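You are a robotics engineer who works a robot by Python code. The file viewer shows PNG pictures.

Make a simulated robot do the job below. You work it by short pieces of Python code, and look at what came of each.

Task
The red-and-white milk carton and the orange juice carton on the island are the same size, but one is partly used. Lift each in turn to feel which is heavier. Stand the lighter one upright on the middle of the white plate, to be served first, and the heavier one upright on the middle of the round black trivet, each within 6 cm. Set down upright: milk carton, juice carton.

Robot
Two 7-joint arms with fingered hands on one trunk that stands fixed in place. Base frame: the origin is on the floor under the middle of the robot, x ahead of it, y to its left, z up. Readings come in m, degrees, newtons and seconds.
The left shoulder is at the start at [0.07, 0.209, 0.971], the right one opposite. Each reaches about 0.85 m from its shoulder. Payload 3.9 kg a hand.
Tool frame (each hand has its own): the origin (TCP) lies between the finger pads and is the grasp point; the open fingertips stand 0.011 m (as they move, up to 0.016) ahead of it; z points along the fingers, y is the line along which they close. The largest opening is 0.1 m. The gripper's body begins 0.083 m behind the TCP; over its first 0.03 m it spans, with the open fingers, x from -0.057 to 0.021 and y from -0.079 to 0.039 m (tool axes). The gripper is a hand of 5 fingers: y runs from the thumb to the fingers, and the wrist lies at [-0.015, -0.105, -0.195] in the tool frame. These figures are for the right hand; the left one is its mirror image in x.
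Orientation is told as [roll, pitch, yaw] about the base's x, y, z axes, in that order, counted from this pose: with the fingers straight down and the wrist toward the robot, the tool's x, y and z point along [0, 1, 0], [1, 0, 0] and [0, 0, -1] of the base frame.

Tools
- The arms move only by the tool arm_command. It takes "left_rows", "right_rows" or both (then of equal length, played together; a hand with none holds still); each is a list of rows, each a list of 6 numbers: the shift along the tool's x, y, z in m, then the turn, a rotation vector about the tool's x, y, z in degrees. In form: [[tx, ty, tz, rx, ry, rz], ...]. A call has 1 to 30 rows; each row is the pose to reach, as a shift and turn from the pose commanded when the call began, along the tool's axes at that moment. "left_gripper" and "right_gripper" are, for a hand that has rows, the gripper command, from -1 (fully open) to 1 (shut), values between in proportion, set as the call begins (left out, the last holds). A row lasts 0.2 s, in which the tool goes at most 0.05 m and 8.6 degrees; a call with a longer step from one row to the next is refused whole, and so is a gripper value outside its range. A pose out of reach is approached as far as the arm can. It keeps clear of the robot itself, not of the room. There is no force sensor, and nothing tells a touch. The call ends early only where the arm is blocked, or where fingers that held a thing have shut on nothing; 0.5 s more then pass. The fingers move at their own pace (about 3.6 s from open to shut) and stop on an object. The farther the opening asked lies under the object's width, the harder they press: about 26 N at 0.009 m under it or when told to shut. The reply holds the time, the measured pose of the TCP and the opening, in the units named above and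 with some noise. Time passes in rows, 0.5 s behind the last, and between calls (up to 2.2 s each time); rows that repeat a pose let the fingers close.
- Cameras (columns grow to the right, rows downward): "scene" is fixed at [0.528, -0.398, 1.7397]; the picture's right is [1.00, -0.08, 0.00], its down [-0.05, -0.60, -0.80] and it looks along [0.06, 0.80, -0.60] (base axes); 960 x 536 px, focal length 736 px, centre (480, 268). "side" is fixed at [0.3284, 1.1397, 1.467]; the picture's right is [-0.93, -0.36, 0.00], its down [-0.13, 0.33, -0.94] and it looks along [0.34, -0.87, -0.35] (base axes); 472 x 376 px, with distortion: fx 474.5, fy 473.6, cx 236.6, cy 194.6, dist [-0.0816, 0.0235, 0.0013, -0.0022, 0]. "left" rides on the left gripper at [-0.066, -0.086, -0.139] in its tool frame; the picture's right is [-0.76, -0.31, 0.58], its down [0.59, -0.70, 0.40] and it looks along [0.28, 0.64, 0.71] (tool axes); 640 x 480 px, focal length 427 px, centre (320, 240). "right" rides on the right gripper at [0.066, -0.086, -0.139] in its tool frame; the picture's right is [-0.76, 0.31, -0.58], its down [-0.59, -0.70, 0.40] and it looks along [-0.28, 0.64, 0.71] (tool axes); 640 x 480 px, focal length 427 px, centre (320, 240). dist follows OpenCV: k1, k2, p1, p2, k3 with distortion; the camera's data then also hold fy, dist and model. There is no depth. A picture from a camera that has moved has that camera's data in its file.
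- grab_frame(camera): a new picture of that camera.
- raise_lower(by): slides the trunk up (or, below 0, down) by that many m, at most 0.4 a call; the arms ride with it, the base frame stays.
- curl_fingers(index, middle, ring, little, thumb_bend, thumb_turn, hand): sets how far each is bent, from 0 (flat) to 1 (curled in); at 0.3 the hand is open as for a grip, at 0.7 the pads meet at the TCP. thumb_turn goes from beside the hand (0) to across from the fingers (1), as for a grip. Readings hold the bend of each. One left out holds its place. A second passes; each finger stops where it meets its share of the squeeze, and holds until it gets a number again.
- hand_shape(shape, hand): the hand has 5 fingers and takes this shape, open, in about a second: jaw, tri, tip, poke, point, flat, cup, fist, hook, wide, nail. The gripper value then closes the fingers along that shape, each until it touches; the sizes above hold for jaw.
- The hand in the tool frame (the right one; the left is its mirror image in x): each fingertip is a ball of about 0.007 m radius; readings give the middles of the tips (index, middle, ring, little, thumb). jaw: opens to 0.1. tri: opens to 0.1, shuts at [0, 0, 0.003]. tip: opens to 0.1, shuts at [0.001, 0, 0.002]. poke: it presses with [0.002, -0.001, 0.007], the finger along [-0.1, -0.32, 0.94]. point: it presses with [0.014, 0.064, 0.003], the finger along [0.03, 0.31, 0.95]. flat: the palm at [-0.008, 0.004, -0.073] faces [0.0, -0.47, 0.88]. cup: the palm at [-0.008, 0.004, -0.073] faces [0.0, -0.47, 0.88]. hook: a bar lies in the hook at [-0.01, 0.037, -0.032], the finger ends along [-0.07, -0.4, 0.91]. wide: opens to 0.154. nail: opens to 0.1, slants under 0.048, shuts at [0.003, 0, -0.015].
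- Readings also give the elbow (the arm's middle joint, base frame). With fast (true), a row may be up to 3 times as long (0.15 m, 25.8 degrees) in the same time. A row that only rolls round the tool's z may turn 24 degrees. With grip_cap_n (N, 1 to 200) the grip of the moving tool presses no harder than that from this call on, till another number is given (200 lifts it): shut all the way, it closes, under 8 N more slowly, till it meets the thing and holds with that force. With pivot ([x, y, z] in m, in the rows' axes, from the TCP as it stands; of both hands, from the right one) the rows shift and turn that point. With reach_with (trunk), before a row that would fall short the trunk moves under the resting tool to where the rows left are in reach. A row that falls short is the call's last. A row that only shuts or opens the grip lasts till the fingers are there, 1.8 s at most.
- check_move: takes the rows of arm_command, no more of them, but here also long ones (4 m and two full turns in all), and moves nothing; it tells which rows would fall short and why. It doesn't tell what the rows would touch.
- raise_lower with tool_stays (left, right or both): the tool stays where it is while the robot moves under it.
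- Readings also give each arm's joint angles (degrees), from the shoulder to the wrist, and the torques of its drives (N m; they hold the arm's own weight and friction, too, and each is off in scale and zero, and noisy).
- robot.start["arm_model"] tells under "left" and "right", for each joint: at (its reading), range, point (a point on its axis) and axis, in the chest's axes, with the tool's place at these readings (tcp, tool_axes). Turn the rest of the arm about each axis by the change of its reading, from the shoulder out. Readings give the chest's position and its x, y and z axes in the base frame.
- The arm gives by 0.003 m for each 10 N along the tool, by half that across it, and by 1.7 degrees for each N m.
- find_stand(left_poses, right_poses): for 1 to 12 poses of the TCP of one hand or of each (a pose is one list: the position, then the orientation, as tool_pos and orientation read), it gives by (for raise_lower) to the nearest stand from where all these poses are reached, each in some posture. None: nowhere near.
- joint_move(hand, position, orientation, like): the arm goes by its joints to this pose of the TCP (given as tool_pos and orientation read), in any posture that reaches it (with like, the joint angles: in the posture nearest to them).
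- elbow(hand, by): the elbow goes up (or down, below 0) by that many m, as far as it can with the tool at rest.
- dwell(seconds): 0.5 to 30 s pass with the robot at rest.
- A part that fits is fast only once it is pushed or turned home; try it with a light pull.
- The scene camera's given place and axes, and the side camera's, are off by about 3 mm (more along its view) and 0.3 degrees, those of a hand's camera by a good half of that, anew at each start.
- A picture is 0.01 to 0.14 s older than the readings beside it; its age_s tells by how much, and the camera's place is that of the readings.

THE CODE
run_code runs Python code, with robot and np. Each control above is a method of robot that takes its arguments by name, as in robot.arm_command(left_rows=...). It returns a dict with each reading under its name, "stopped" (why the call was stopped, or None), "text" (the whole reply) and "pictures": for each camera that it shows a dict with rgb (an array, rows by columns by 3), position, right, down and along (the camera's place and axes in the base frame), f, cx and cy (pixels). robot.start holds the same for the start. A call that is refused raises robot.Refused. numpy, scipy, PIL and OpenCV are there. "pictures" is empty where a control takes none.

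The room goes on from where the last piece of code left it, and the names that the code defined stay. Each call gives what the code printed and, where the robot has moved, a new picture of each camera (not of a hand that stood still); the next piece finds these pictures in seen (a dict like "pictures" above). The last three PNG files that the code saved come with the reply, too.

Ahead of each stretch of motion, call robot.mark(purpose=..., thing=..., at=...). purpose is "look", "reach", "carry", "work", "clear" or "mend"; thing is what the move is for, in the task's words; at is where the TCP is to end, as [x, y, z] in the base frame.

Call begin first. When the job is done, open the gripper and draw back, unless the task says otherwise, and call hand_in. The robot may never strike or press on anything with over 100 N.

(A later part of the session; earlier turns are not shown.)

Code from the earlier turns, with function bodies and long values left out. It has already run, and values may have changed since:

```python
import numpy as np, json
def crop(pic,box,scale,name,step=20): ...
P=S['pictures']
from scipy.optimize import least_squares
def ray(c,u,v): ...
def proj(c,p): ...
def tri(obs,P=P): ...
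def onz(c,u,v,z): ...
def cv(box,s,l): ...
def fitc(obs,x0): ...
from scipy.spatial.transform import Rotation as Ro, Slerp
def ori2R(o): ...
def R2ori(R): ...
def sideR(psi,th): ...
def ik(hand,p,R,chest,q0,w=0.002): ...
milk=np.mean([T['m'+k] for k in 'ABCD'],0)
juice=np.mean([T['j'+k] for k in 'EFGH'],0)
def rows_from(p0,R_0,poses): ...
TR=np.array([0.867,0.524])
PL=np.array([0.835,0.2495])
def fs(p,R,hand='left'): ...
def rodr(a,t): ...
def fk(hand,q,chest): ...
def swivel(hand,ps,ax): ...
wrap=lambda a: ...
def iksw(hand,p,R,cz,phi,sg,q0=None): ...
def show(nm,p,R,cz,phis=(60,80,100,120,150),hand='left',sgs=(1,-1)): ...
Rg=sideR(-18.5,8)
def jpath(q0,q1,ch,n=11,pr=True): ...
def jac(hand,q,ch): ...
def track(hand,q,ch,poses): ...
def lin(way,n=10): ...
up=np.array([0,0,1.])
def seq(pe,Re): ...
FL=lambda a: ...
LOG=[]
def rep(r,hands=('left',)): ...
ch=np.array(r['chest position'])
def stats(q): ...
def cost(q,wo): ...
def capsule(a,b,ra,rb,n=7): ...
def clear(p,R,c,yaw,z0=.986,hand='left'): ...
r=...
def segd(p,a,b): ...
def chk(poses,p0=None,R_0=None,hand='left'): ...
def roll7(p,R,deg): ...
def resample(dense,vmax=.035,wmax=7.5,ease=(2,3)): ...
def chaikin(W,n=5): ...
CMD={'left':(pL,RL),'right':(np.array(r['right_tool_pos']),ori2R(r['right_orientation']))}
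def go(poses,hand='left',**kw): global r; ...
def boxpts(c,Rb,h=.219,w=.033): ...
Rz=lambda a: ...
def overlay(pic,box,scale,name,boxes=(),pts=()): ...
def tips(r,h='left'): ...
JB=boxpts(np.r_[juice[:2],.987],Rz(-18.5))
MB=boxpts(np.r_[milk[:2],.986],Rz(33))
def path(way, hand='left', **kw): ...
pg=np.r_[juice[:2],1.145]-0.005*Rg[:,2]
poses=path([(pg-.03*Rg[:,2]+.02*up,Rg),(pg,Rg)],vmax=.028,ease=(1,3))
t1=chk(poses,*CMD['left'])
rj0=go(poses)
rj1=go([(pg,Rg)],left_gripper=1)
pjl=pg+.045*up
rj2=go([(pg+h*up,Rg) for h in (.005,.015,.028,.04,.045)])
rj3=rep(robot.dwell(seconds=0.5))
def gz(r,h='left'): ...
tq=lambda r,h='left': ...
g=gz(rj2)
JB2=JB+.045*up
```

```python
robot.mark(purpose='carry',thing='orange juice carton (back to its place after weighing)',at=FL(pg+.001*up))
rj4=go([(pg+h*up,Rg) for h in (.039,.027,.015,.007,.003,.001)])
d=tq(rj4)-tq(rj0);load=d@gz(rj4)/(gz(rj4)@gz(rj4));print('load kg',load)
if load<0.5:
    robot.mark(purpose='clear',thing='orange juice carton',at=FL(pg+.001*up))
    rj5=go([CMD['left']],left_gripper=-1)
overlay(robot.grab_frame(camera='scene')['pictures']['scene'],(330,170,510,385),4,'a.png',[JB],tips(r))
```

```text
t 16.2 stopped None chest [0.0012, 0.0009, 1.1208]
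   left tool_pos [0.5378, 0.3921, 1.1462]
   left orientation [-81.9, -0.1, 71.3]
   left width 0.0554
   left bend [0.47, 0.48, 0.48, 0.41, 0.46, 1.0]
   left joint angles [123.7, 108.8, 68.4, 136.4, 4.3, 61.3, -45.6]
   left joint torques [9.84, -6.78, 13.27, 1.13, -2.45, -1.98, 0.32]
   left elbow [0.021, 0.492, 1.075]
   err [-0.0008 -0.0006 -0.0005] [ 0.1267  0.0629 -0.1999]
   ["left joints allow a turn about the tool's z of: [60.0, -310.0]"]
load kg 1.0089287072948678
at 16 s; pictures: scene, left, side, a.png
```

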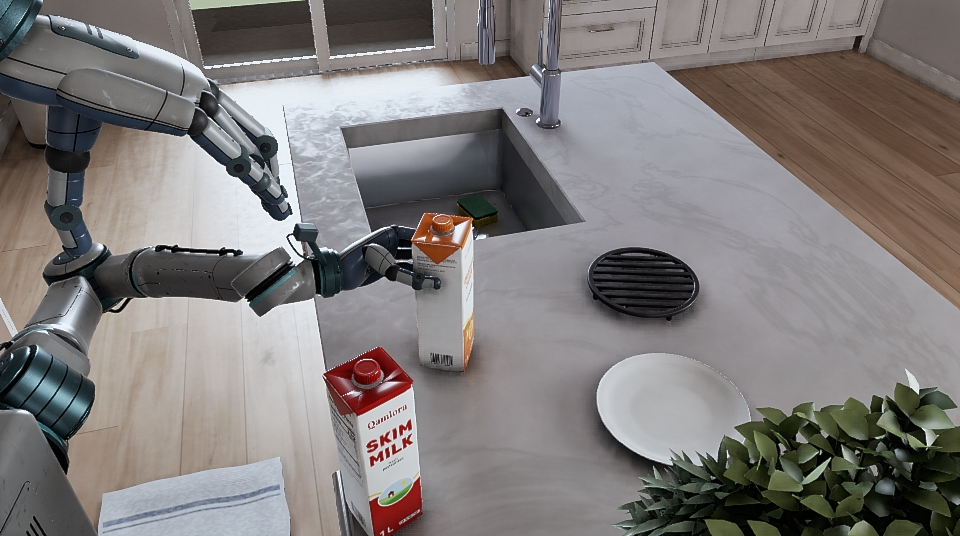

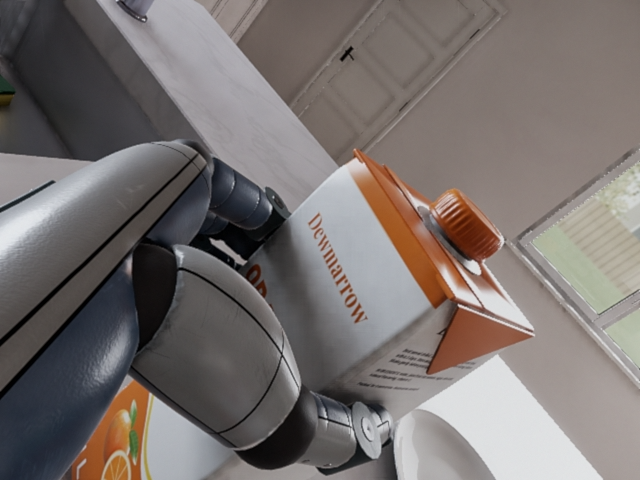

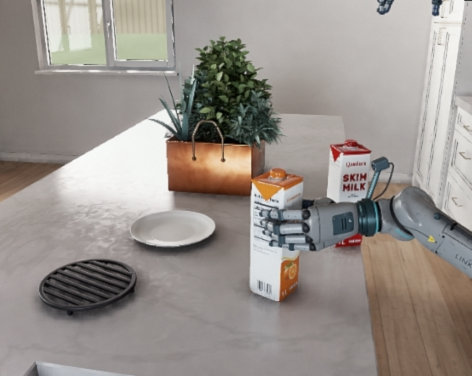

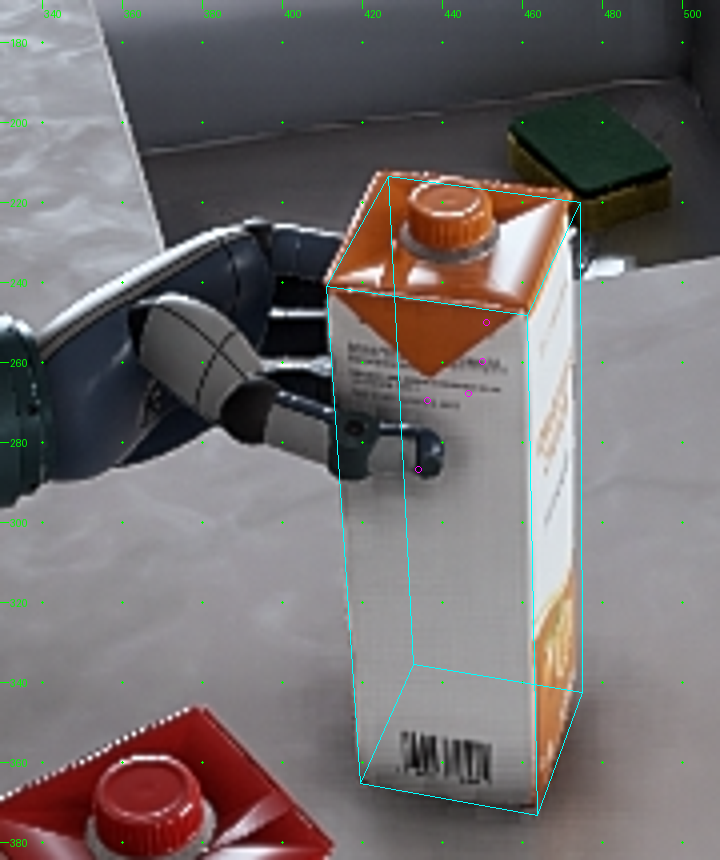

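```python
rj4b=go([(pg-.001*up,Rg)])
d=tq(r)-tq(rj0);load=d@gz(r)/(gz(r)@gz(r));print('load kg',load)
if load<0.8:
    robot.mark(purpose='clear',thing='orange juice carton',at=FL(pg-.001*up))
    rj5=go([CMD['left']],left_gripper=-1)
overlay(robot.grab_frame(camera='scene')['pictures']['scene'],(330,170,510,385),4,'a.png',[JB],tips(r))
dm=np.array([np.cos(np.radians(-57)),np.sin(np.radians(-57)),0]);dj=np.array([np.cos(np.radians(-18.5)),np.sin(np.radians(-18.5)),0])
Rm=sideR(-57,45);pm=np.r_[milk[:2],1.167]-.002*dm
pmpre=pm-.045*dm+.065*up
way=[(pg-.06*dj+.06*up,sideR(-19,14)),(np.array([.45,.36,1.255]),sideR(-32,26)),(pm-.055*dm+.10*up,sideR(-55,43)),(pmpre,Rm)]
poses=path(way,vmax=.035,ease=(2,2));full=poses+lin([(pmpre,Rm),(pm,Rm)],6)
print(len(poses));print(np.round([clear(p,R,juice,-18.5) for p,R in full],3));print(np.round([clear(p,R,milk,33) for p,R in full],3))
for x in track('left',r['left_joint angles'],ch,full)[::2]:print(np.round(x[0]),round(x[1],4),round(x[2]),np.round(x[4],2))
print(chk(full,*CMD['left']))
```

```text
t 16.8 stopped None chest [0.0008, 0.0005, 1.1208]
   left tool_pos [0.5378, 0.3921, 1.1458]
   left orientation [-82.0, 0.1, 71.2]
   left width 0.0554
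   left bend [0.47, 0.48, 0.48, 0.41, 0.46, 0.99]
   left joint angles [123.7, 108.8, 68.3, 136.3, 4.4, 61.1, -45.4]
   left joint torques [9.15, -7.25, 11.58, 1.53, -1.63, -1.43, 0.29]
   left elbow [0.021, 0.492, 1.075]
   err [-0.0008 -0.0006  0.0011] [-0.0947  0.032  -0.3   ]
   ["left joints allow a turn about the tool's z of: [60.0, -310.0]"]
load kg 0.7547882821881192
t 18.6 stopped None chest [-0.0002, -0.0003, 1.1202]
   left tool_pos [0.5378, 0.393, 1.1451]
   left orientation [-82.0, 0.1, 71.4]
   left width 0.0995
   left bend [0.3, 0.3, 0.29, 0.3, 0.28, 0.98]
   left joint angles [123.6, 108.7, 67.9, 135.9, 4.1, 60.7, -45.0]
   left joint torques [5.11, -6.48, 8.42, 0.72, -1.06, -0.8, -0.08]
   left elbow [0.0207, 0.4914, 1.0703]
   err [-0.0008  0.0003  0.0004] [-0.0948  0.0318 -0.1   ]
   ["left joints allow a turn about the tool's z of: [60.0, -310.0]"]
14
[0.011 0.013 0.016 0.021 0.027 0.032 0.033 0.036 0.054 0.079 0.101 0.12  0.122 0.12  0.121 0.123 0.127 0.131 0.136 0.141]
[ 0.159  0.16   0.162  0.157  0.147  0.133  0.117  0.103  0.088  0.074  0.061  0.05   0.033  0.026  0.019  0.016  0.014  0.012  0.004 -0.005]
[124. 110.  70. 137.   7.  62. -48.] 0.0 77 [0.31 0.36 1.17]
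[125. 114.  82. 139.  24.  68. -66.] 0.0 71 [0.28 0.37 1.22]
[128. 111.  94. 136.  42.  80. -87.] 0.0 65 [0.25 0.37 1.29]
[129. 103. 101. 134.  51.  90. -99.] 0.0 63 [0.24 0.35 1.33]
[ 130.   95.  103.  133.   55.   97. -103.] 0.0 66 [0.24 0.31 1.36]
[ 131.   85.  104.  131.   58.  101. -106.] 0.0 73 [0.25 0.27 1.37]
[ 129.   80.  103.  132.   60.  101. -106.] 0.0 80 [0.26 0.24 1.37]
[ 127.   80.  102.  134.   59.   98. -103.] 0.0 83 [0.27 0.23 1.35]
[125.  79. 100. 137.  57.  95. -99.] 0.0 86 [0.28 0.22 1.33]
[122.  78.  98. 138.  53.  92. -94.] 0.0 88 [0.28 0.21 1.31]
every row is in reach
at 19 s; pictures: scene, left, side, a.png
```

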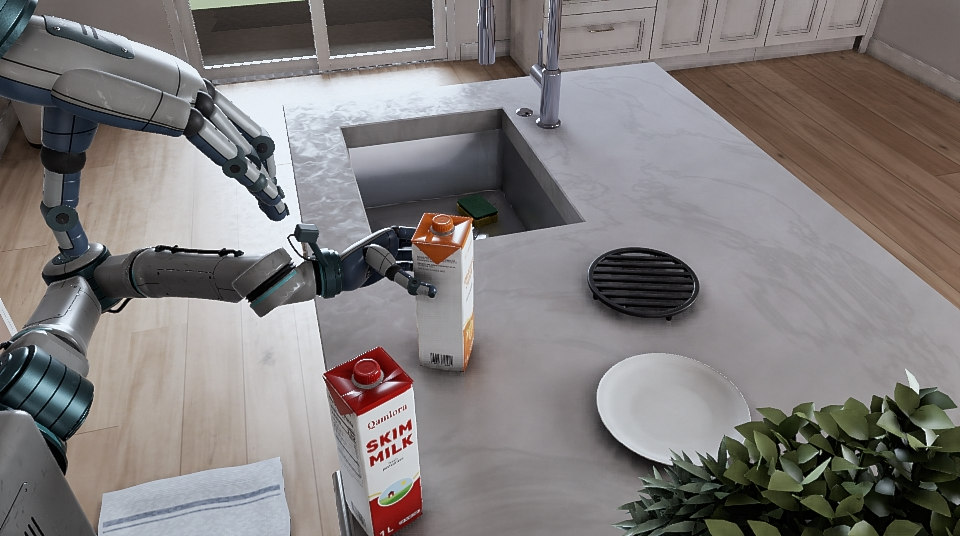

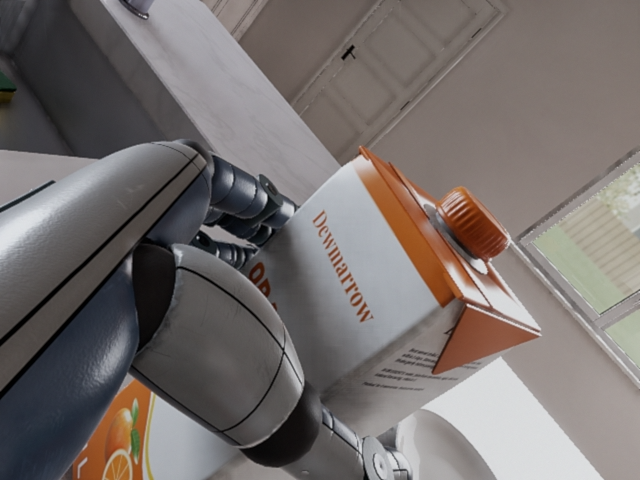

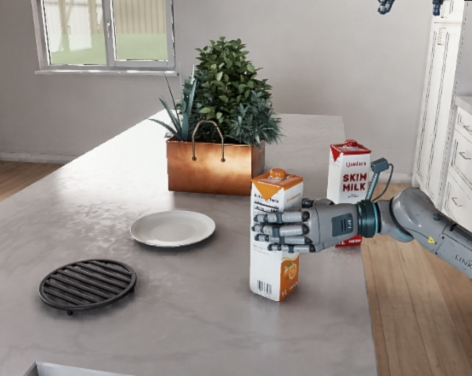

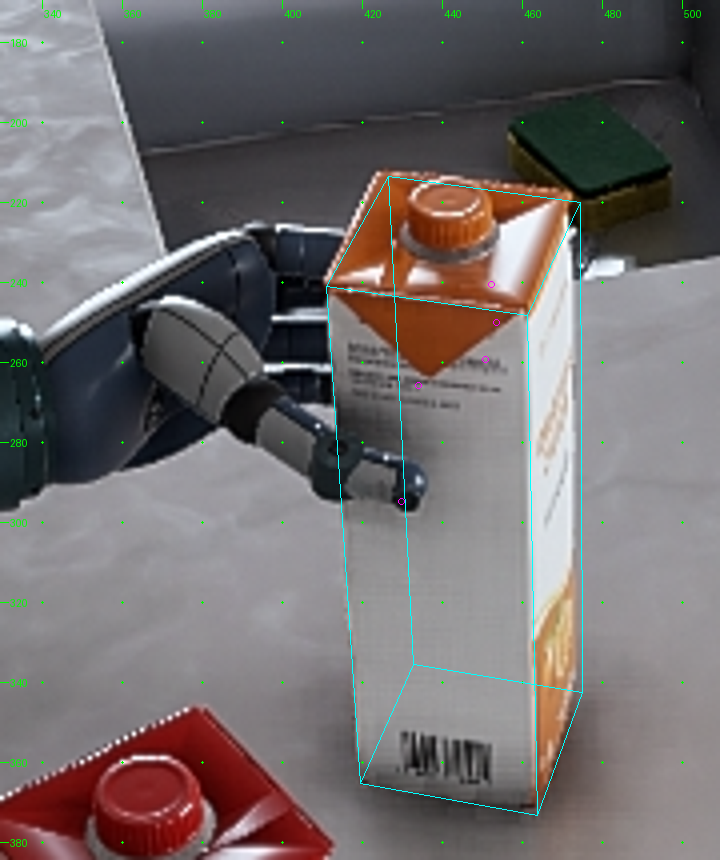

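```python
Rm=sideR(-57,44);pm=np.r_[milk[:2],1.177]-.003*dm
pmpre=pm-.035*dm+.05*up
way=[(pg-.06*dj+.05*up,sideR(-19,14)),(np.array([.452,.365,1.235]),sideR(-30,26)),(pm-.05*dm+.075*up,sideR(-55,43)),(pmpre,Rm)]
poses=path(way,vmax=.035,ease=(2,2));full=poses+lin([(pmpre,Rm),(pm,Rm)],6)
cj=[clear(p,R,juice,-18.5) for p,R in full];cm=[clear(p,R,milk,33) for p,R in full]
print(len(poses));print(np.round(cj,3));print(np.round(cm,3))
print([int(x[0][3]) for x in track('left',r['left_joint angles'],ch,full)])
t1=chk(full,*CMD['left']);print(t1)
assert t1=='every row is in reach' and min(cj)>.007 and min(cm[:len(poses)])>.012
robot.mark(purpose='reach',thing='milk carton',at=FL(pm))
rmp=go(poses)
overlay(r['pictures']['left'],(0,120,560,480),1.7,'b.png',[MB],tips(r))
overlay(robot.grab_frame(camera='scene')['pictures']['scene'],(220,220,480,536),3,'a.png',[MB],tips(r))
```

```text
13
[0.011 0.014 0.018 0.023 0.024 0.023 0.024 0.04  0.067 0.091 0.113 0.122 0.122 0.124 0.126 0.129 0.133 0.136 0.14 ]
[0.159 0.161 0.162 0.153 0.138 0.118 0.099 0.082 0.065 0.049 0.039 0.027 0.02  0.016 0.015 0.013 0.012 0.007 0.002]
[137, 138, 139, 138, 137, 136, 136, 135, 135, 134, 132, 132, 133, 134, 135, 136, 137, 137, 138]
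every row is in reach
t 21.7 stopped None chest [-0.0001, -0.0003, 1.1202]
   left tool_pos [0.4357, 0.1657, 1.2271]
   left orientation [-45.9, 0.0, 32.9]
   left width 0.0995
   left bend [0.3, 0.3, 0.29, 0.3, 0.28, 0.98]
   left joint angles [130.3, 80.2, 99.8, 133.6, 60.3, 96.7, -102.9]
   left joint torques [6.48, -5.21, 6.25, -3.83, -0.88, -0.99, -0.02]
   left elbow [0.1276, 0.4853, 1.1732]
   err [-0.0015  0.0008  0.0001] [ 0.0839  0.0544 -0.1   ]
   ["left joints allow a turn about the tool's z of: [60.0, -290.0]"]
Traceback (most recent call last):
  File "code27", line 13, in <module>
    overlay(r['pictures']['left'],(0,120,560,480),1.7,'b.png',[MB],tips(r))
            ~~~~~~~~~~~~~^^^^^^^^
KeyError: 'left'
at 22 s; pictures: scene, left, side
```

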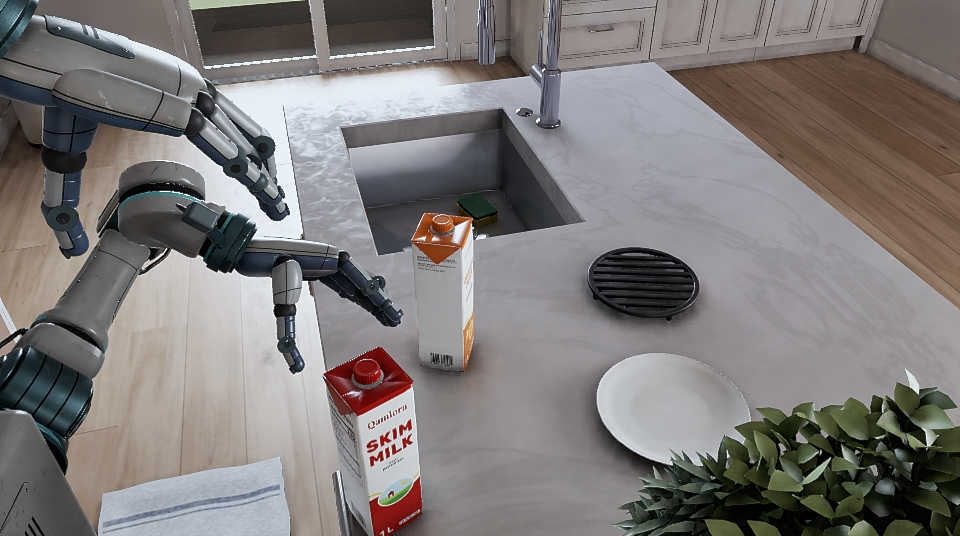

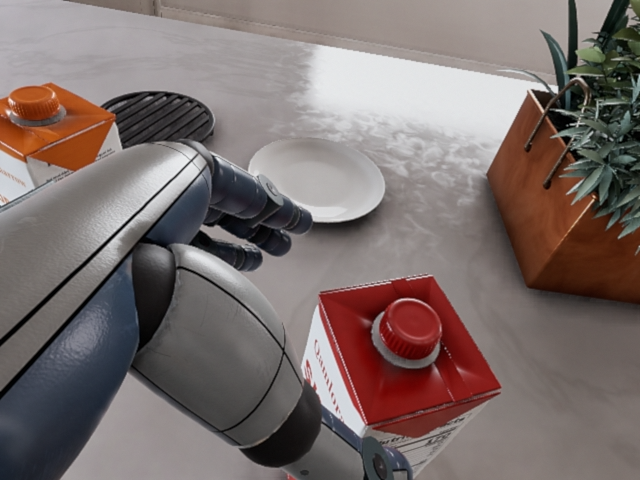

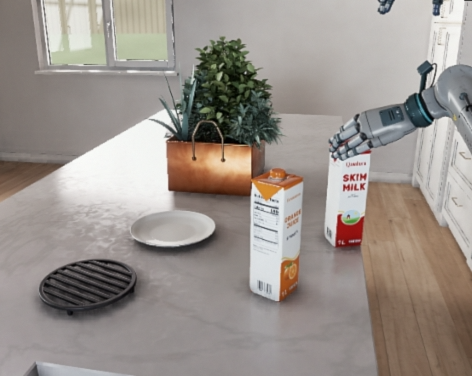

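```python
cs=np.array([onz(seen['left'],*uv,1.205) for uv in [(367,425),(318.5,292),(432.5,275),(502,389)]]);print(cs,cs.mean(0),milk)
print((cs.mean(0)-pm)@Rm[:,1],(cs.mean(0)-pm)@dm,(np.array(r['left_tool_pos'])-pm)@Rm[:,1])
overlay(seen['left'],(200,120,560,480),2.5,'b.png',[MB],tips(r))
Pm=dict(seen)
```

```text
[[0.4094 0.1411 1.205 ]
 [0.4661 0.176  1.205 ]
 [0.4997 0.1208 1.205 ]
 [0.4436 0.086  1.205 ]] [0.4547 0.131  1.205 ] [0.4579 0.133  1.2046]
-0.003797688646686076 0.0029840230692255443 -0.0008437331693822261
at 22 s; pictures: b.png
```

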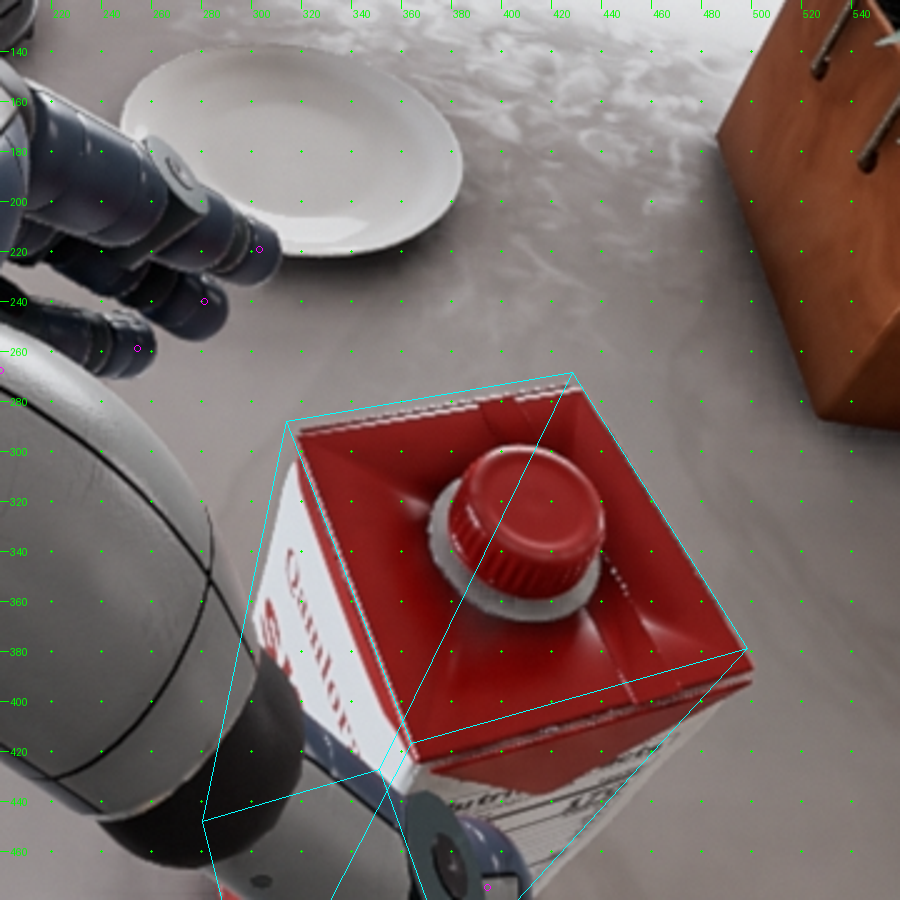

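```python
pm=pm-.001*Rm[:,1]
robot.mark(purpose='reach',thing='milk carton',at=FL(pm))
rm0=go(path([(pm,Rm)],vmax=.022,ease=(1,2)))
rm1=go([(pm,Rm)],left_gripper=1);print(r['left_fingertips'])
G=lambda c:robot.grab_frame(camera=c)['pictures'][c]
overlay(G('scene'),(240,260,480,536),3.5,'a.png',[MB],tips(r))
overlay(G('side'),(290,90,450,270),5,'c.png',[MB],tips(r))
```

```text
t 23.2 stopped None chest [-0.0002, -0.0003, 1.1202]
   left tool_pos [0.4549, 0.135, 1.1797]
   left orientation [-46.0, 0.0, 32.9]
   left width 0.0995
   left bend [0.3, 0.3, 0.29, 0.3, 0.28, 0.98]
   left joint angles [125.4, 77.5, 95.1, 138.2, 53.7, 90.1, -92.4]
   left joint torques [7.42, -4.42, 6.61, -3.77, -0.98, -0.93, -0.03]
   left elbow [0.1435, 0.484, 1.1733]
   err [-0.0005 -0.      0.0027] [-0.   0.  -0.1]
   ["left joints allow a turn about the tool's z of: [60.0, -280.0]"]
t 25.7 stopped None chest [-0.0002, -0.0001, 1.1202]
   left tool_pos [0.4547, 0.1354, 1.1797]
   left orientation [-46.0, 0.3, 32.8]
   left width 0.0565
   left bend [0.47, 0.49, 0.51, 0.52, 0.46, 0.98]
   left joint angles [125.4, 77.5, 95.2, 138.0, 54.1, 90.2, -92.5]
   left joint torques [8.26, -4.4, 6.95, -3.72, -1.28, -0.99, -0.08]
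   left elbow [0.1435, 0.484, 1.1733]
   err [-0.0007  0.0004  0.0027] [-0.163   0.2519 -0.2   ]
   ["left joints allow a turn about the tool's z of: [60.0, -280.0]"]
[[-0.0051, 0.0354, 0.004], [0.0114, 0.0333, 0.0036], [0.0268, 0.0308, 0.0003], [0.0416, 0.0328, -0.012], [-0.0016, -0.0414, 0.004]]
at 26 s; pictures: scene, left, side, a.png, c.png
```

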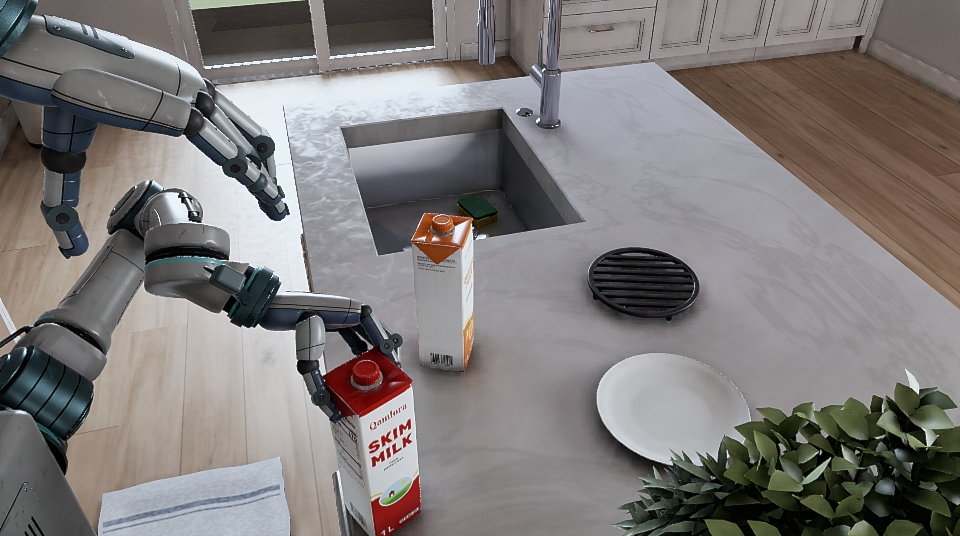

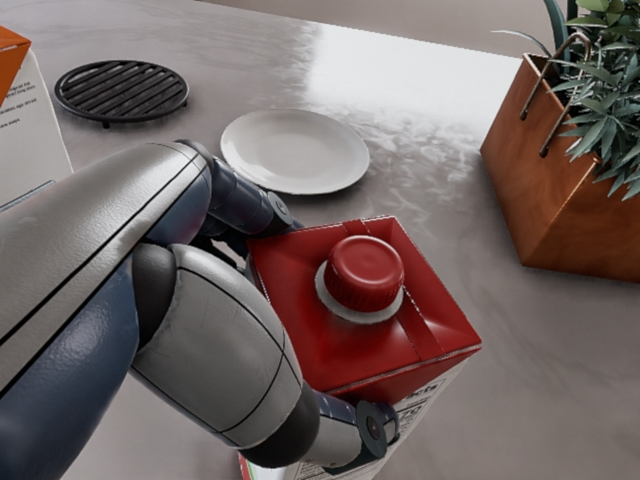

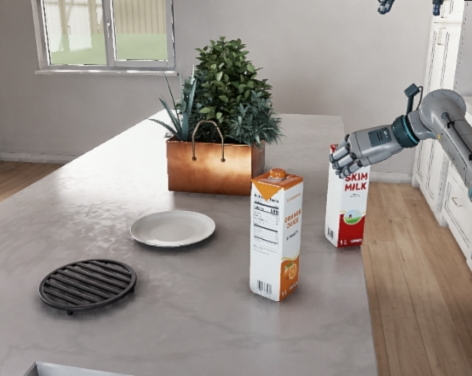

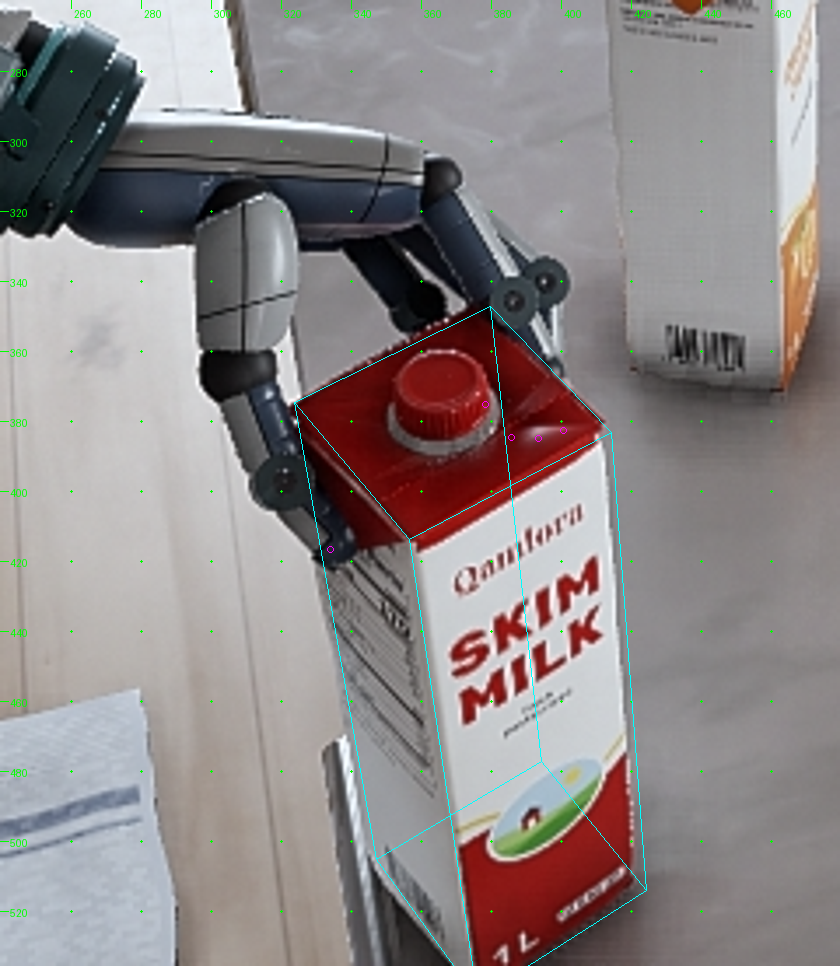

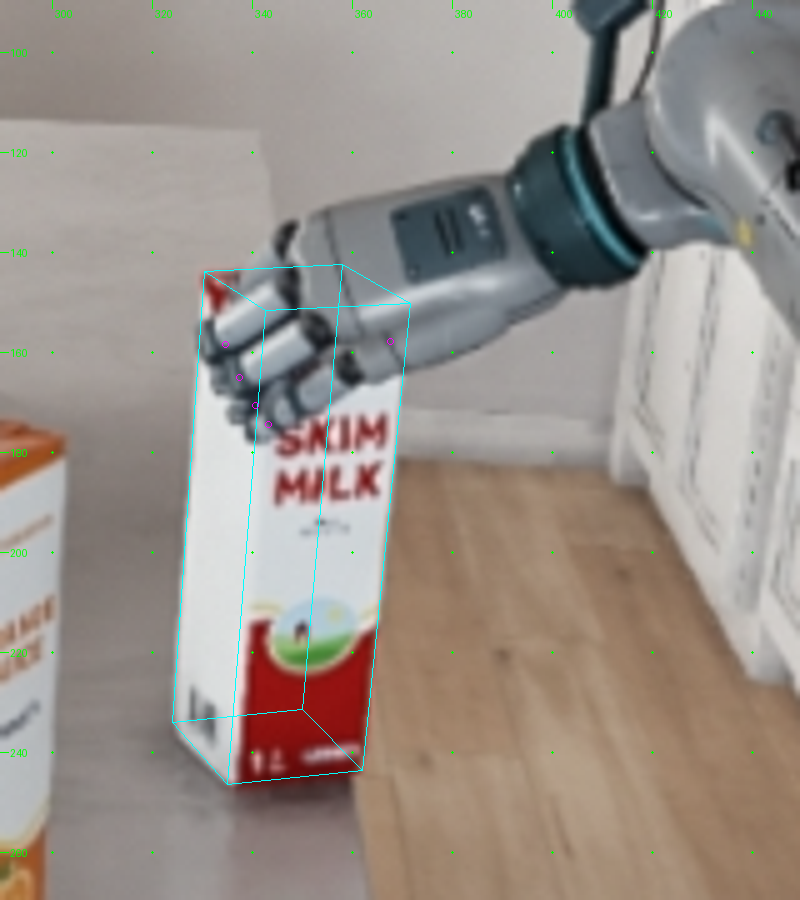

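```python
robot.mark(purpose='work',thing='milk carton (lift to feel its weight)',at=FL(pm+.045*up))
rm2=go([(pm+h*up,Rm) for h in (.005,.015,.028,.04,.045)])
rm3=r=rep(robot.dwell(seconds=0.5));print(r['left_fingertips'])
g=gz(rm2);print('per kg',g)
for base in (tq(rm0),tq(rm1),.5*tq(rm0)+.5*tq(rmp)):
    d=(tq(rm2)+tq(rm3))/2-base;print(d,d/g,d@g/(g@g))
MB2=MB+.043*up
overlay(G('scene'),(240,230,480,536),3.2,'a.png',[MB2],tips(r))
overlay(G('side'),(290,80,450,270),5,'c.png',[MB2],tips(r))
```

```text
t 27.2 stopped None chest [0.0013, -0.0003, 1.1216]
   left tool_pos [0.4568, 0.1364, 1.2222]
   left orientation [-45.9, 0.0, 32.9]
   left width 0.0551
   left bend [0.47, 0.48, 0.51, 0.52, 0.47, 1.0]
   left joint angles [125.8, 73.1, 101.0, 131.8, 55.9, 96.1, -97.6]
   left joint torques [10.76, -4.11, 8.31, -5.17, -1.67, -1.73, 0.15]
   left elbow [0.1579, 0.4757, 1.1914]
   err [0.0014 0.0014 0.0002] [ 0.0839  0.0544 -0.1   ]
   ["left joints allow a turn about the tool's z of: [60.0, -280.0]"]
t 27.7 stopped None chest [0.0012, -0.0003, 1.1215]
   left tool_pos [0.4568, 0.1363, 1.2224]
   left orientation [-45.9, 0.0, 32.9]
   left width 0.0551
   left bend [0.47, 0.48, 0.51, 0.52, 0.47, 1.0]
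   left joint angles [125.9, 73.1, 100.9, 131.8, 56.0, 96.1, -97.6]
   left joint torques [10.68, -3.19, 8.56, -4.58, -1.58, -1.66, 0.11]
   left elbow [0.1579, 0.4757, 1.1914]
[[-0.0051, 0.0354, 0.004], [0.0104, 0.0329, 0.0037], [0.0279, 0.0322, 0.0011], [0.0422, 0.0299, -0.0121], [-0.0009, -0.0415, 0.004]]
per kg [ 3.8038  0.4357  3.8158 -2.2682 -1.2045 -1.342   0.3176]
[ 3.3    0.77   1.825 -1.105 -0.645 -0.765  0.16 ] [0.8676 1.7672 0.4783 0.4872 0.5355 0.5701 0.5037] 0.6419602957756081
[ 2.46   0.75   1.485 -1.155 -0.345 -0.705  0.21 ] [0.6467 1.7213 0.3892 0.5092 0.2864 0.5254 0.6611] 0.5143282260801922
[ 3.77   1.165  2.005 -1.075 -0.695 -0.735  0.155] [0.9911 2.6738 0.5254 0.4739 0.577  0.5477 0.488 ] 0.7108175589122745
at 28 s; pictures: scene, left, side, a.png, c.png
```

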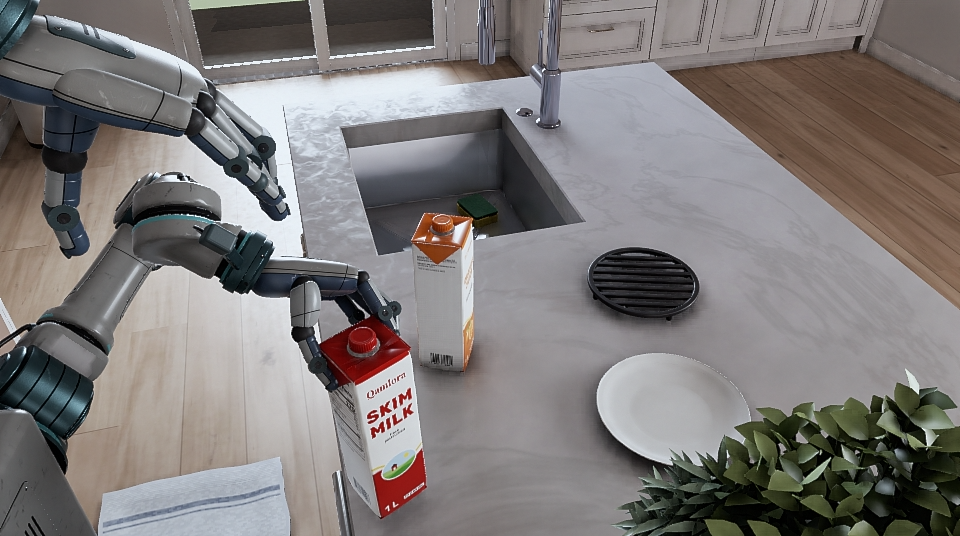

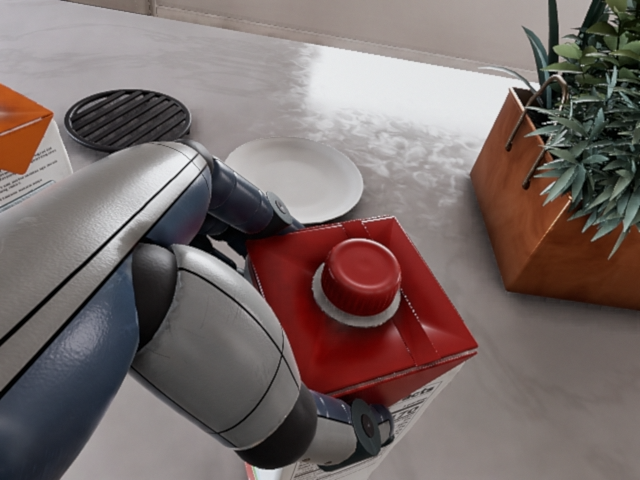

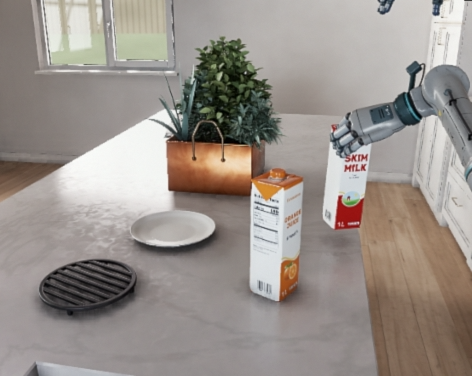

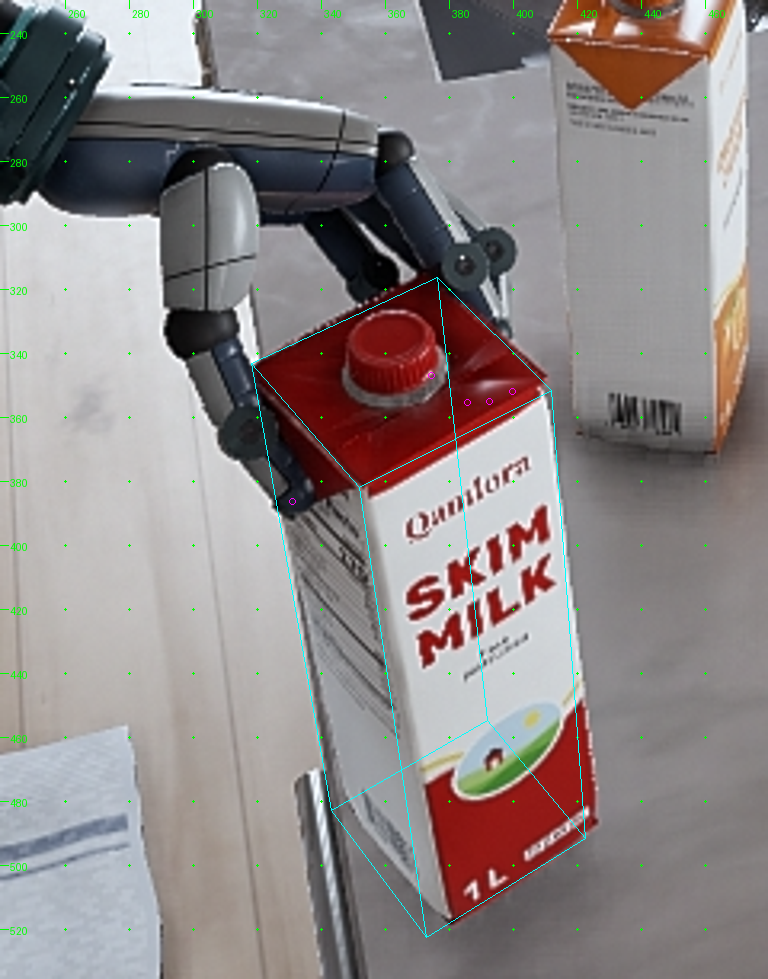

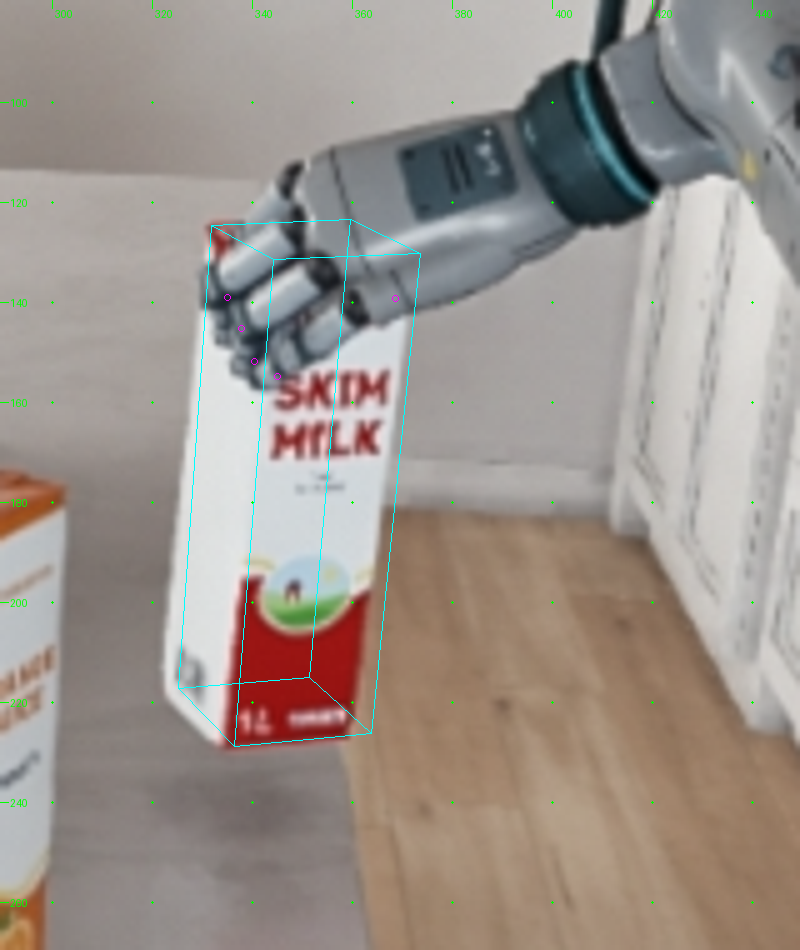

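```python
def fitbox(obs,Pc,x0,h=.219,w=.0325):
    def B(x): return boxpts(x[:3],Ro.from_rotvec([x[3],x[4],0],degrees=True).as_matrix()@Rz(x[5]),h,w)
    def res(x):
        b=B(x);return np.concatenate([proj(Pc[k],b[i])-np.array(uv) for k,o in obs.items() for i,uv in o.items()])
    s=least_squares(res,x0);return s.x,np.std(s.fun)
# corner order (bottom 0-3, top 4-7): D,A,B,C
x_st,e=fitbox(dict(scene={5:(323,374.5),6:(379.5,346),7:(413,381),4:(356.5,413),3:(421.5,513)},side={2:(334.5,246.5),1:(361,244.5),3:(324,235),7:(330,144.5)}),P,[.458,.133,.986,0,0,33]);print(x_st,e)
sc=cv((240,230),3.2,[(252,365),(437,271),(548,378),(366,487),(451,923),(598,824)]);sd=cv((290,80),5,[(224,748),(349,741),(165,692),(208,225)])
x_m,e=fitbox(dict(scene=dict(zip((5,6,7,4,0,3),sc)),side=dict(zip((2,1,3,7),sd))),seen,[.458,.133,1.03,0,0,33]);print(x_m,e)
x_l,e=fitbox(dict(left={6:(247,241),7:(395,216),4:(478,349)},scene=dict(zip((5,6,7,4,0,3),sc)),side=dict(zip((2,1,3,7),sd))),seen,x_m);print(x_l,e)
def enh(pic,box,s,name,lo_,hi_):
    a=np.clip((pic['rgb'].astype(float)-lo_)/(hi_-lo_)*255,0,255).astype(np.uint8);crop(a,box,s,name)
th_=np.linspace(0,2*np.pi,24,endpoint=False)
circ=lambda c,z,rad:np.c_[c[0]+rad*np.cos(th_),c[1]+rad*np.sin(th_),np.full(24,z)]
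overlay(Pm['left'],(230,120,400,240),5.5,'a.png',[],np.vstack([circ(PL,1.0046,.1003),circ(PL,.993,.052)]))
overlay(seen['left'],(50,70,210,170),6,'b.png',[],circ(TR,1.0012,.0909))
```

```text
[ 0.457   0.1354  0.9852  0.1005  0.0586 33.3494] 0.6764100503087733
[ 0.4641  0.1383  1.0283  0.6629 -1.6189 34.4603] 0.6756718034684324
[ 0.4639  0.137   1.0283  1.4962 -2.1619 34.6967] 2.0783690204327985
at 28 s; pictures: a.png, b.png
```

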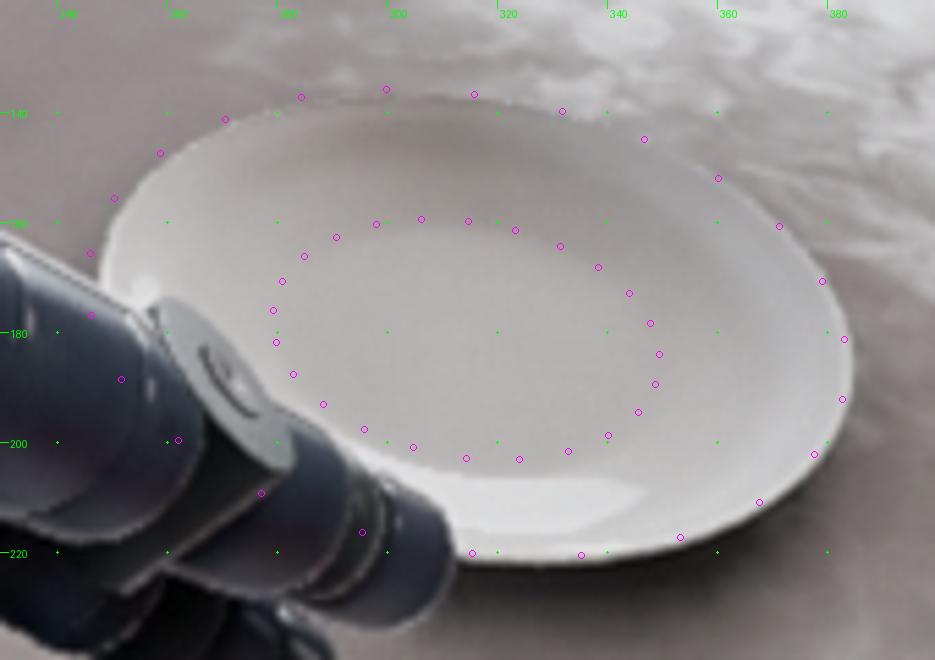

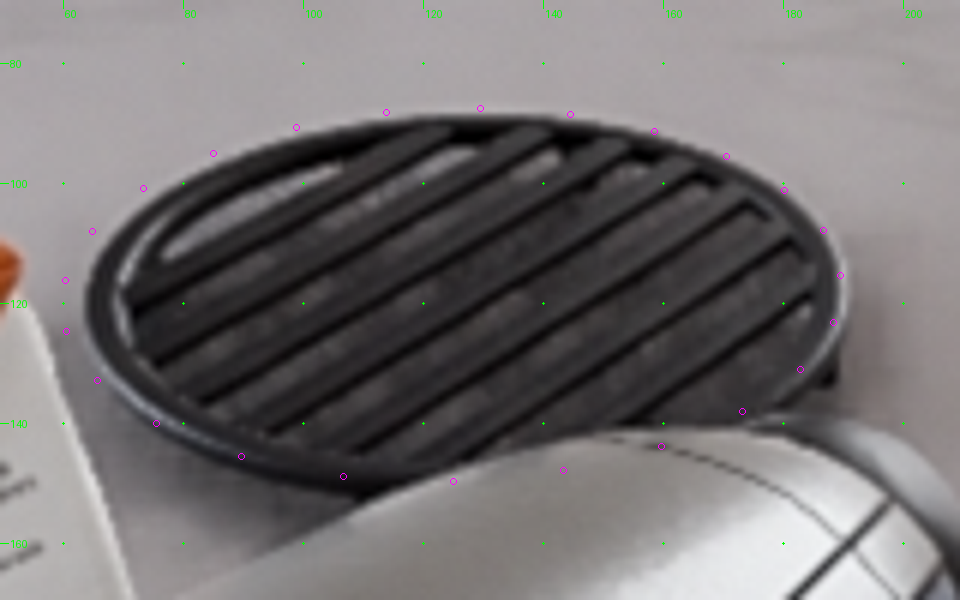

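```python
PL=np.array([.8345,.2485])
unt=Ro.from_rotvec([-.65,1.7,0],degrees=True).as_matrix()
Rp=Rz(21)@unt@Rm
off=Rz(21)@unt@(np.array([.4641,.137,1.0283])-np.array([.4562,.1358,1.2222]));print(off)
pp=np.r_[PL-off[:2],1.186]
way=[(np.array([.62,.185,1.226]),Rz(12)@unt@Rm),(np.r_[pp[:2]-[.05,.013],1.222],Rp),(np.r_[pp[:2],1.215],Rp),(pp+.009*up,Rp)]
poses=path(way,vmax=.035,ease=(3,5));print(len(poses));print(np.round([p for p,R in poses[-8:]],3))
o=track('left',r['left_joint angles'],ch,poses+[(pp,Rp)])
def armclear(x,c):
    return min(segd(np.r_[c[:2],z],x[3],x[4]) for z in (1.1,1.15,1.205))-.046-.05
print([int(x[0][3]) for x in o],np.round([armclear(x,juice) for x in o],3),min(clear(p,R,juice,-18.5) for p,R in poses))
t1=chk(poses+[(pp,Rp)],*CMD['left']);print(t1);assert t1=='every row is in reach' and min(armclear(x,juice) for x in o)>.02
robot.mark(purpose='carry',thing='milk carton (the lighter one) to the white plate',at=FL(pp))
rp0=go(poses)
MB3=boxpts(np.array(r['left_tool_pos'])+off,Rz(34.5+21))
overlay(G('scene'),(570,200,800,480),3.5,'a.png',[MB3],circ(PL,.993,.052))
overlay(G('side'),(110,90,260,260),5.5,'c.png',[MB3],circ(PL,.993,.052))
```

```text
[ 0.0024 -0.0002 -0.1941]
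16
[[0.7   0.21  1.224]
 [0.732 0.22  1.223]
 [0.765 0.23  1.222]
 [0.792 0.238 1.22 ]
 [0.814 0.244 1.217]
 [0.829 0.248 1.211]
 [0.832 0.249 1.201]
 [0.832 0.249 1.195]]
[131, 128, 124, 119, 113, 106, 99, 92, 83, 74, 63, 52, 40, 29, 30, 32, 35] [0.227 0.216 0.2   0.179 0.158 0.138 0.119 0.101 0.085 0.072 0.061 0.055 0.055 0.057 0.051 0.047 0.041] 0.07878207341394808
every row is in reach
t 31.3 stopped None chest [0.0009, 0.0006, 1.1203]
   left tool_pos [0.8337, 0.2488, 1.1945]
   left orientation [-45.5, 1.8, 53.8]
   left width 0.0545
   left bend [0.47, 0.48, 0.51, 0.52, 0.47, 1.0]
   left joint angles [108.7, 20.6, 92.2, 30.3, 53.8, 67.9, -115.6]
   left joint torques [26.12, -1.4, 6.01, 0.71, -0.53, -1.66, 0.13]
   left elbow [0.3348, 0.2825, 1.2121]
   err [ 0.0016  0.0001 -0.0005] [ 0.0538  0.1081 -0.2096]
   ["left joints allow a turn about the tool's z of: [50.0, 0.0]"]
at 31 s; pictures: scene, left, side, a.png, c.png
```

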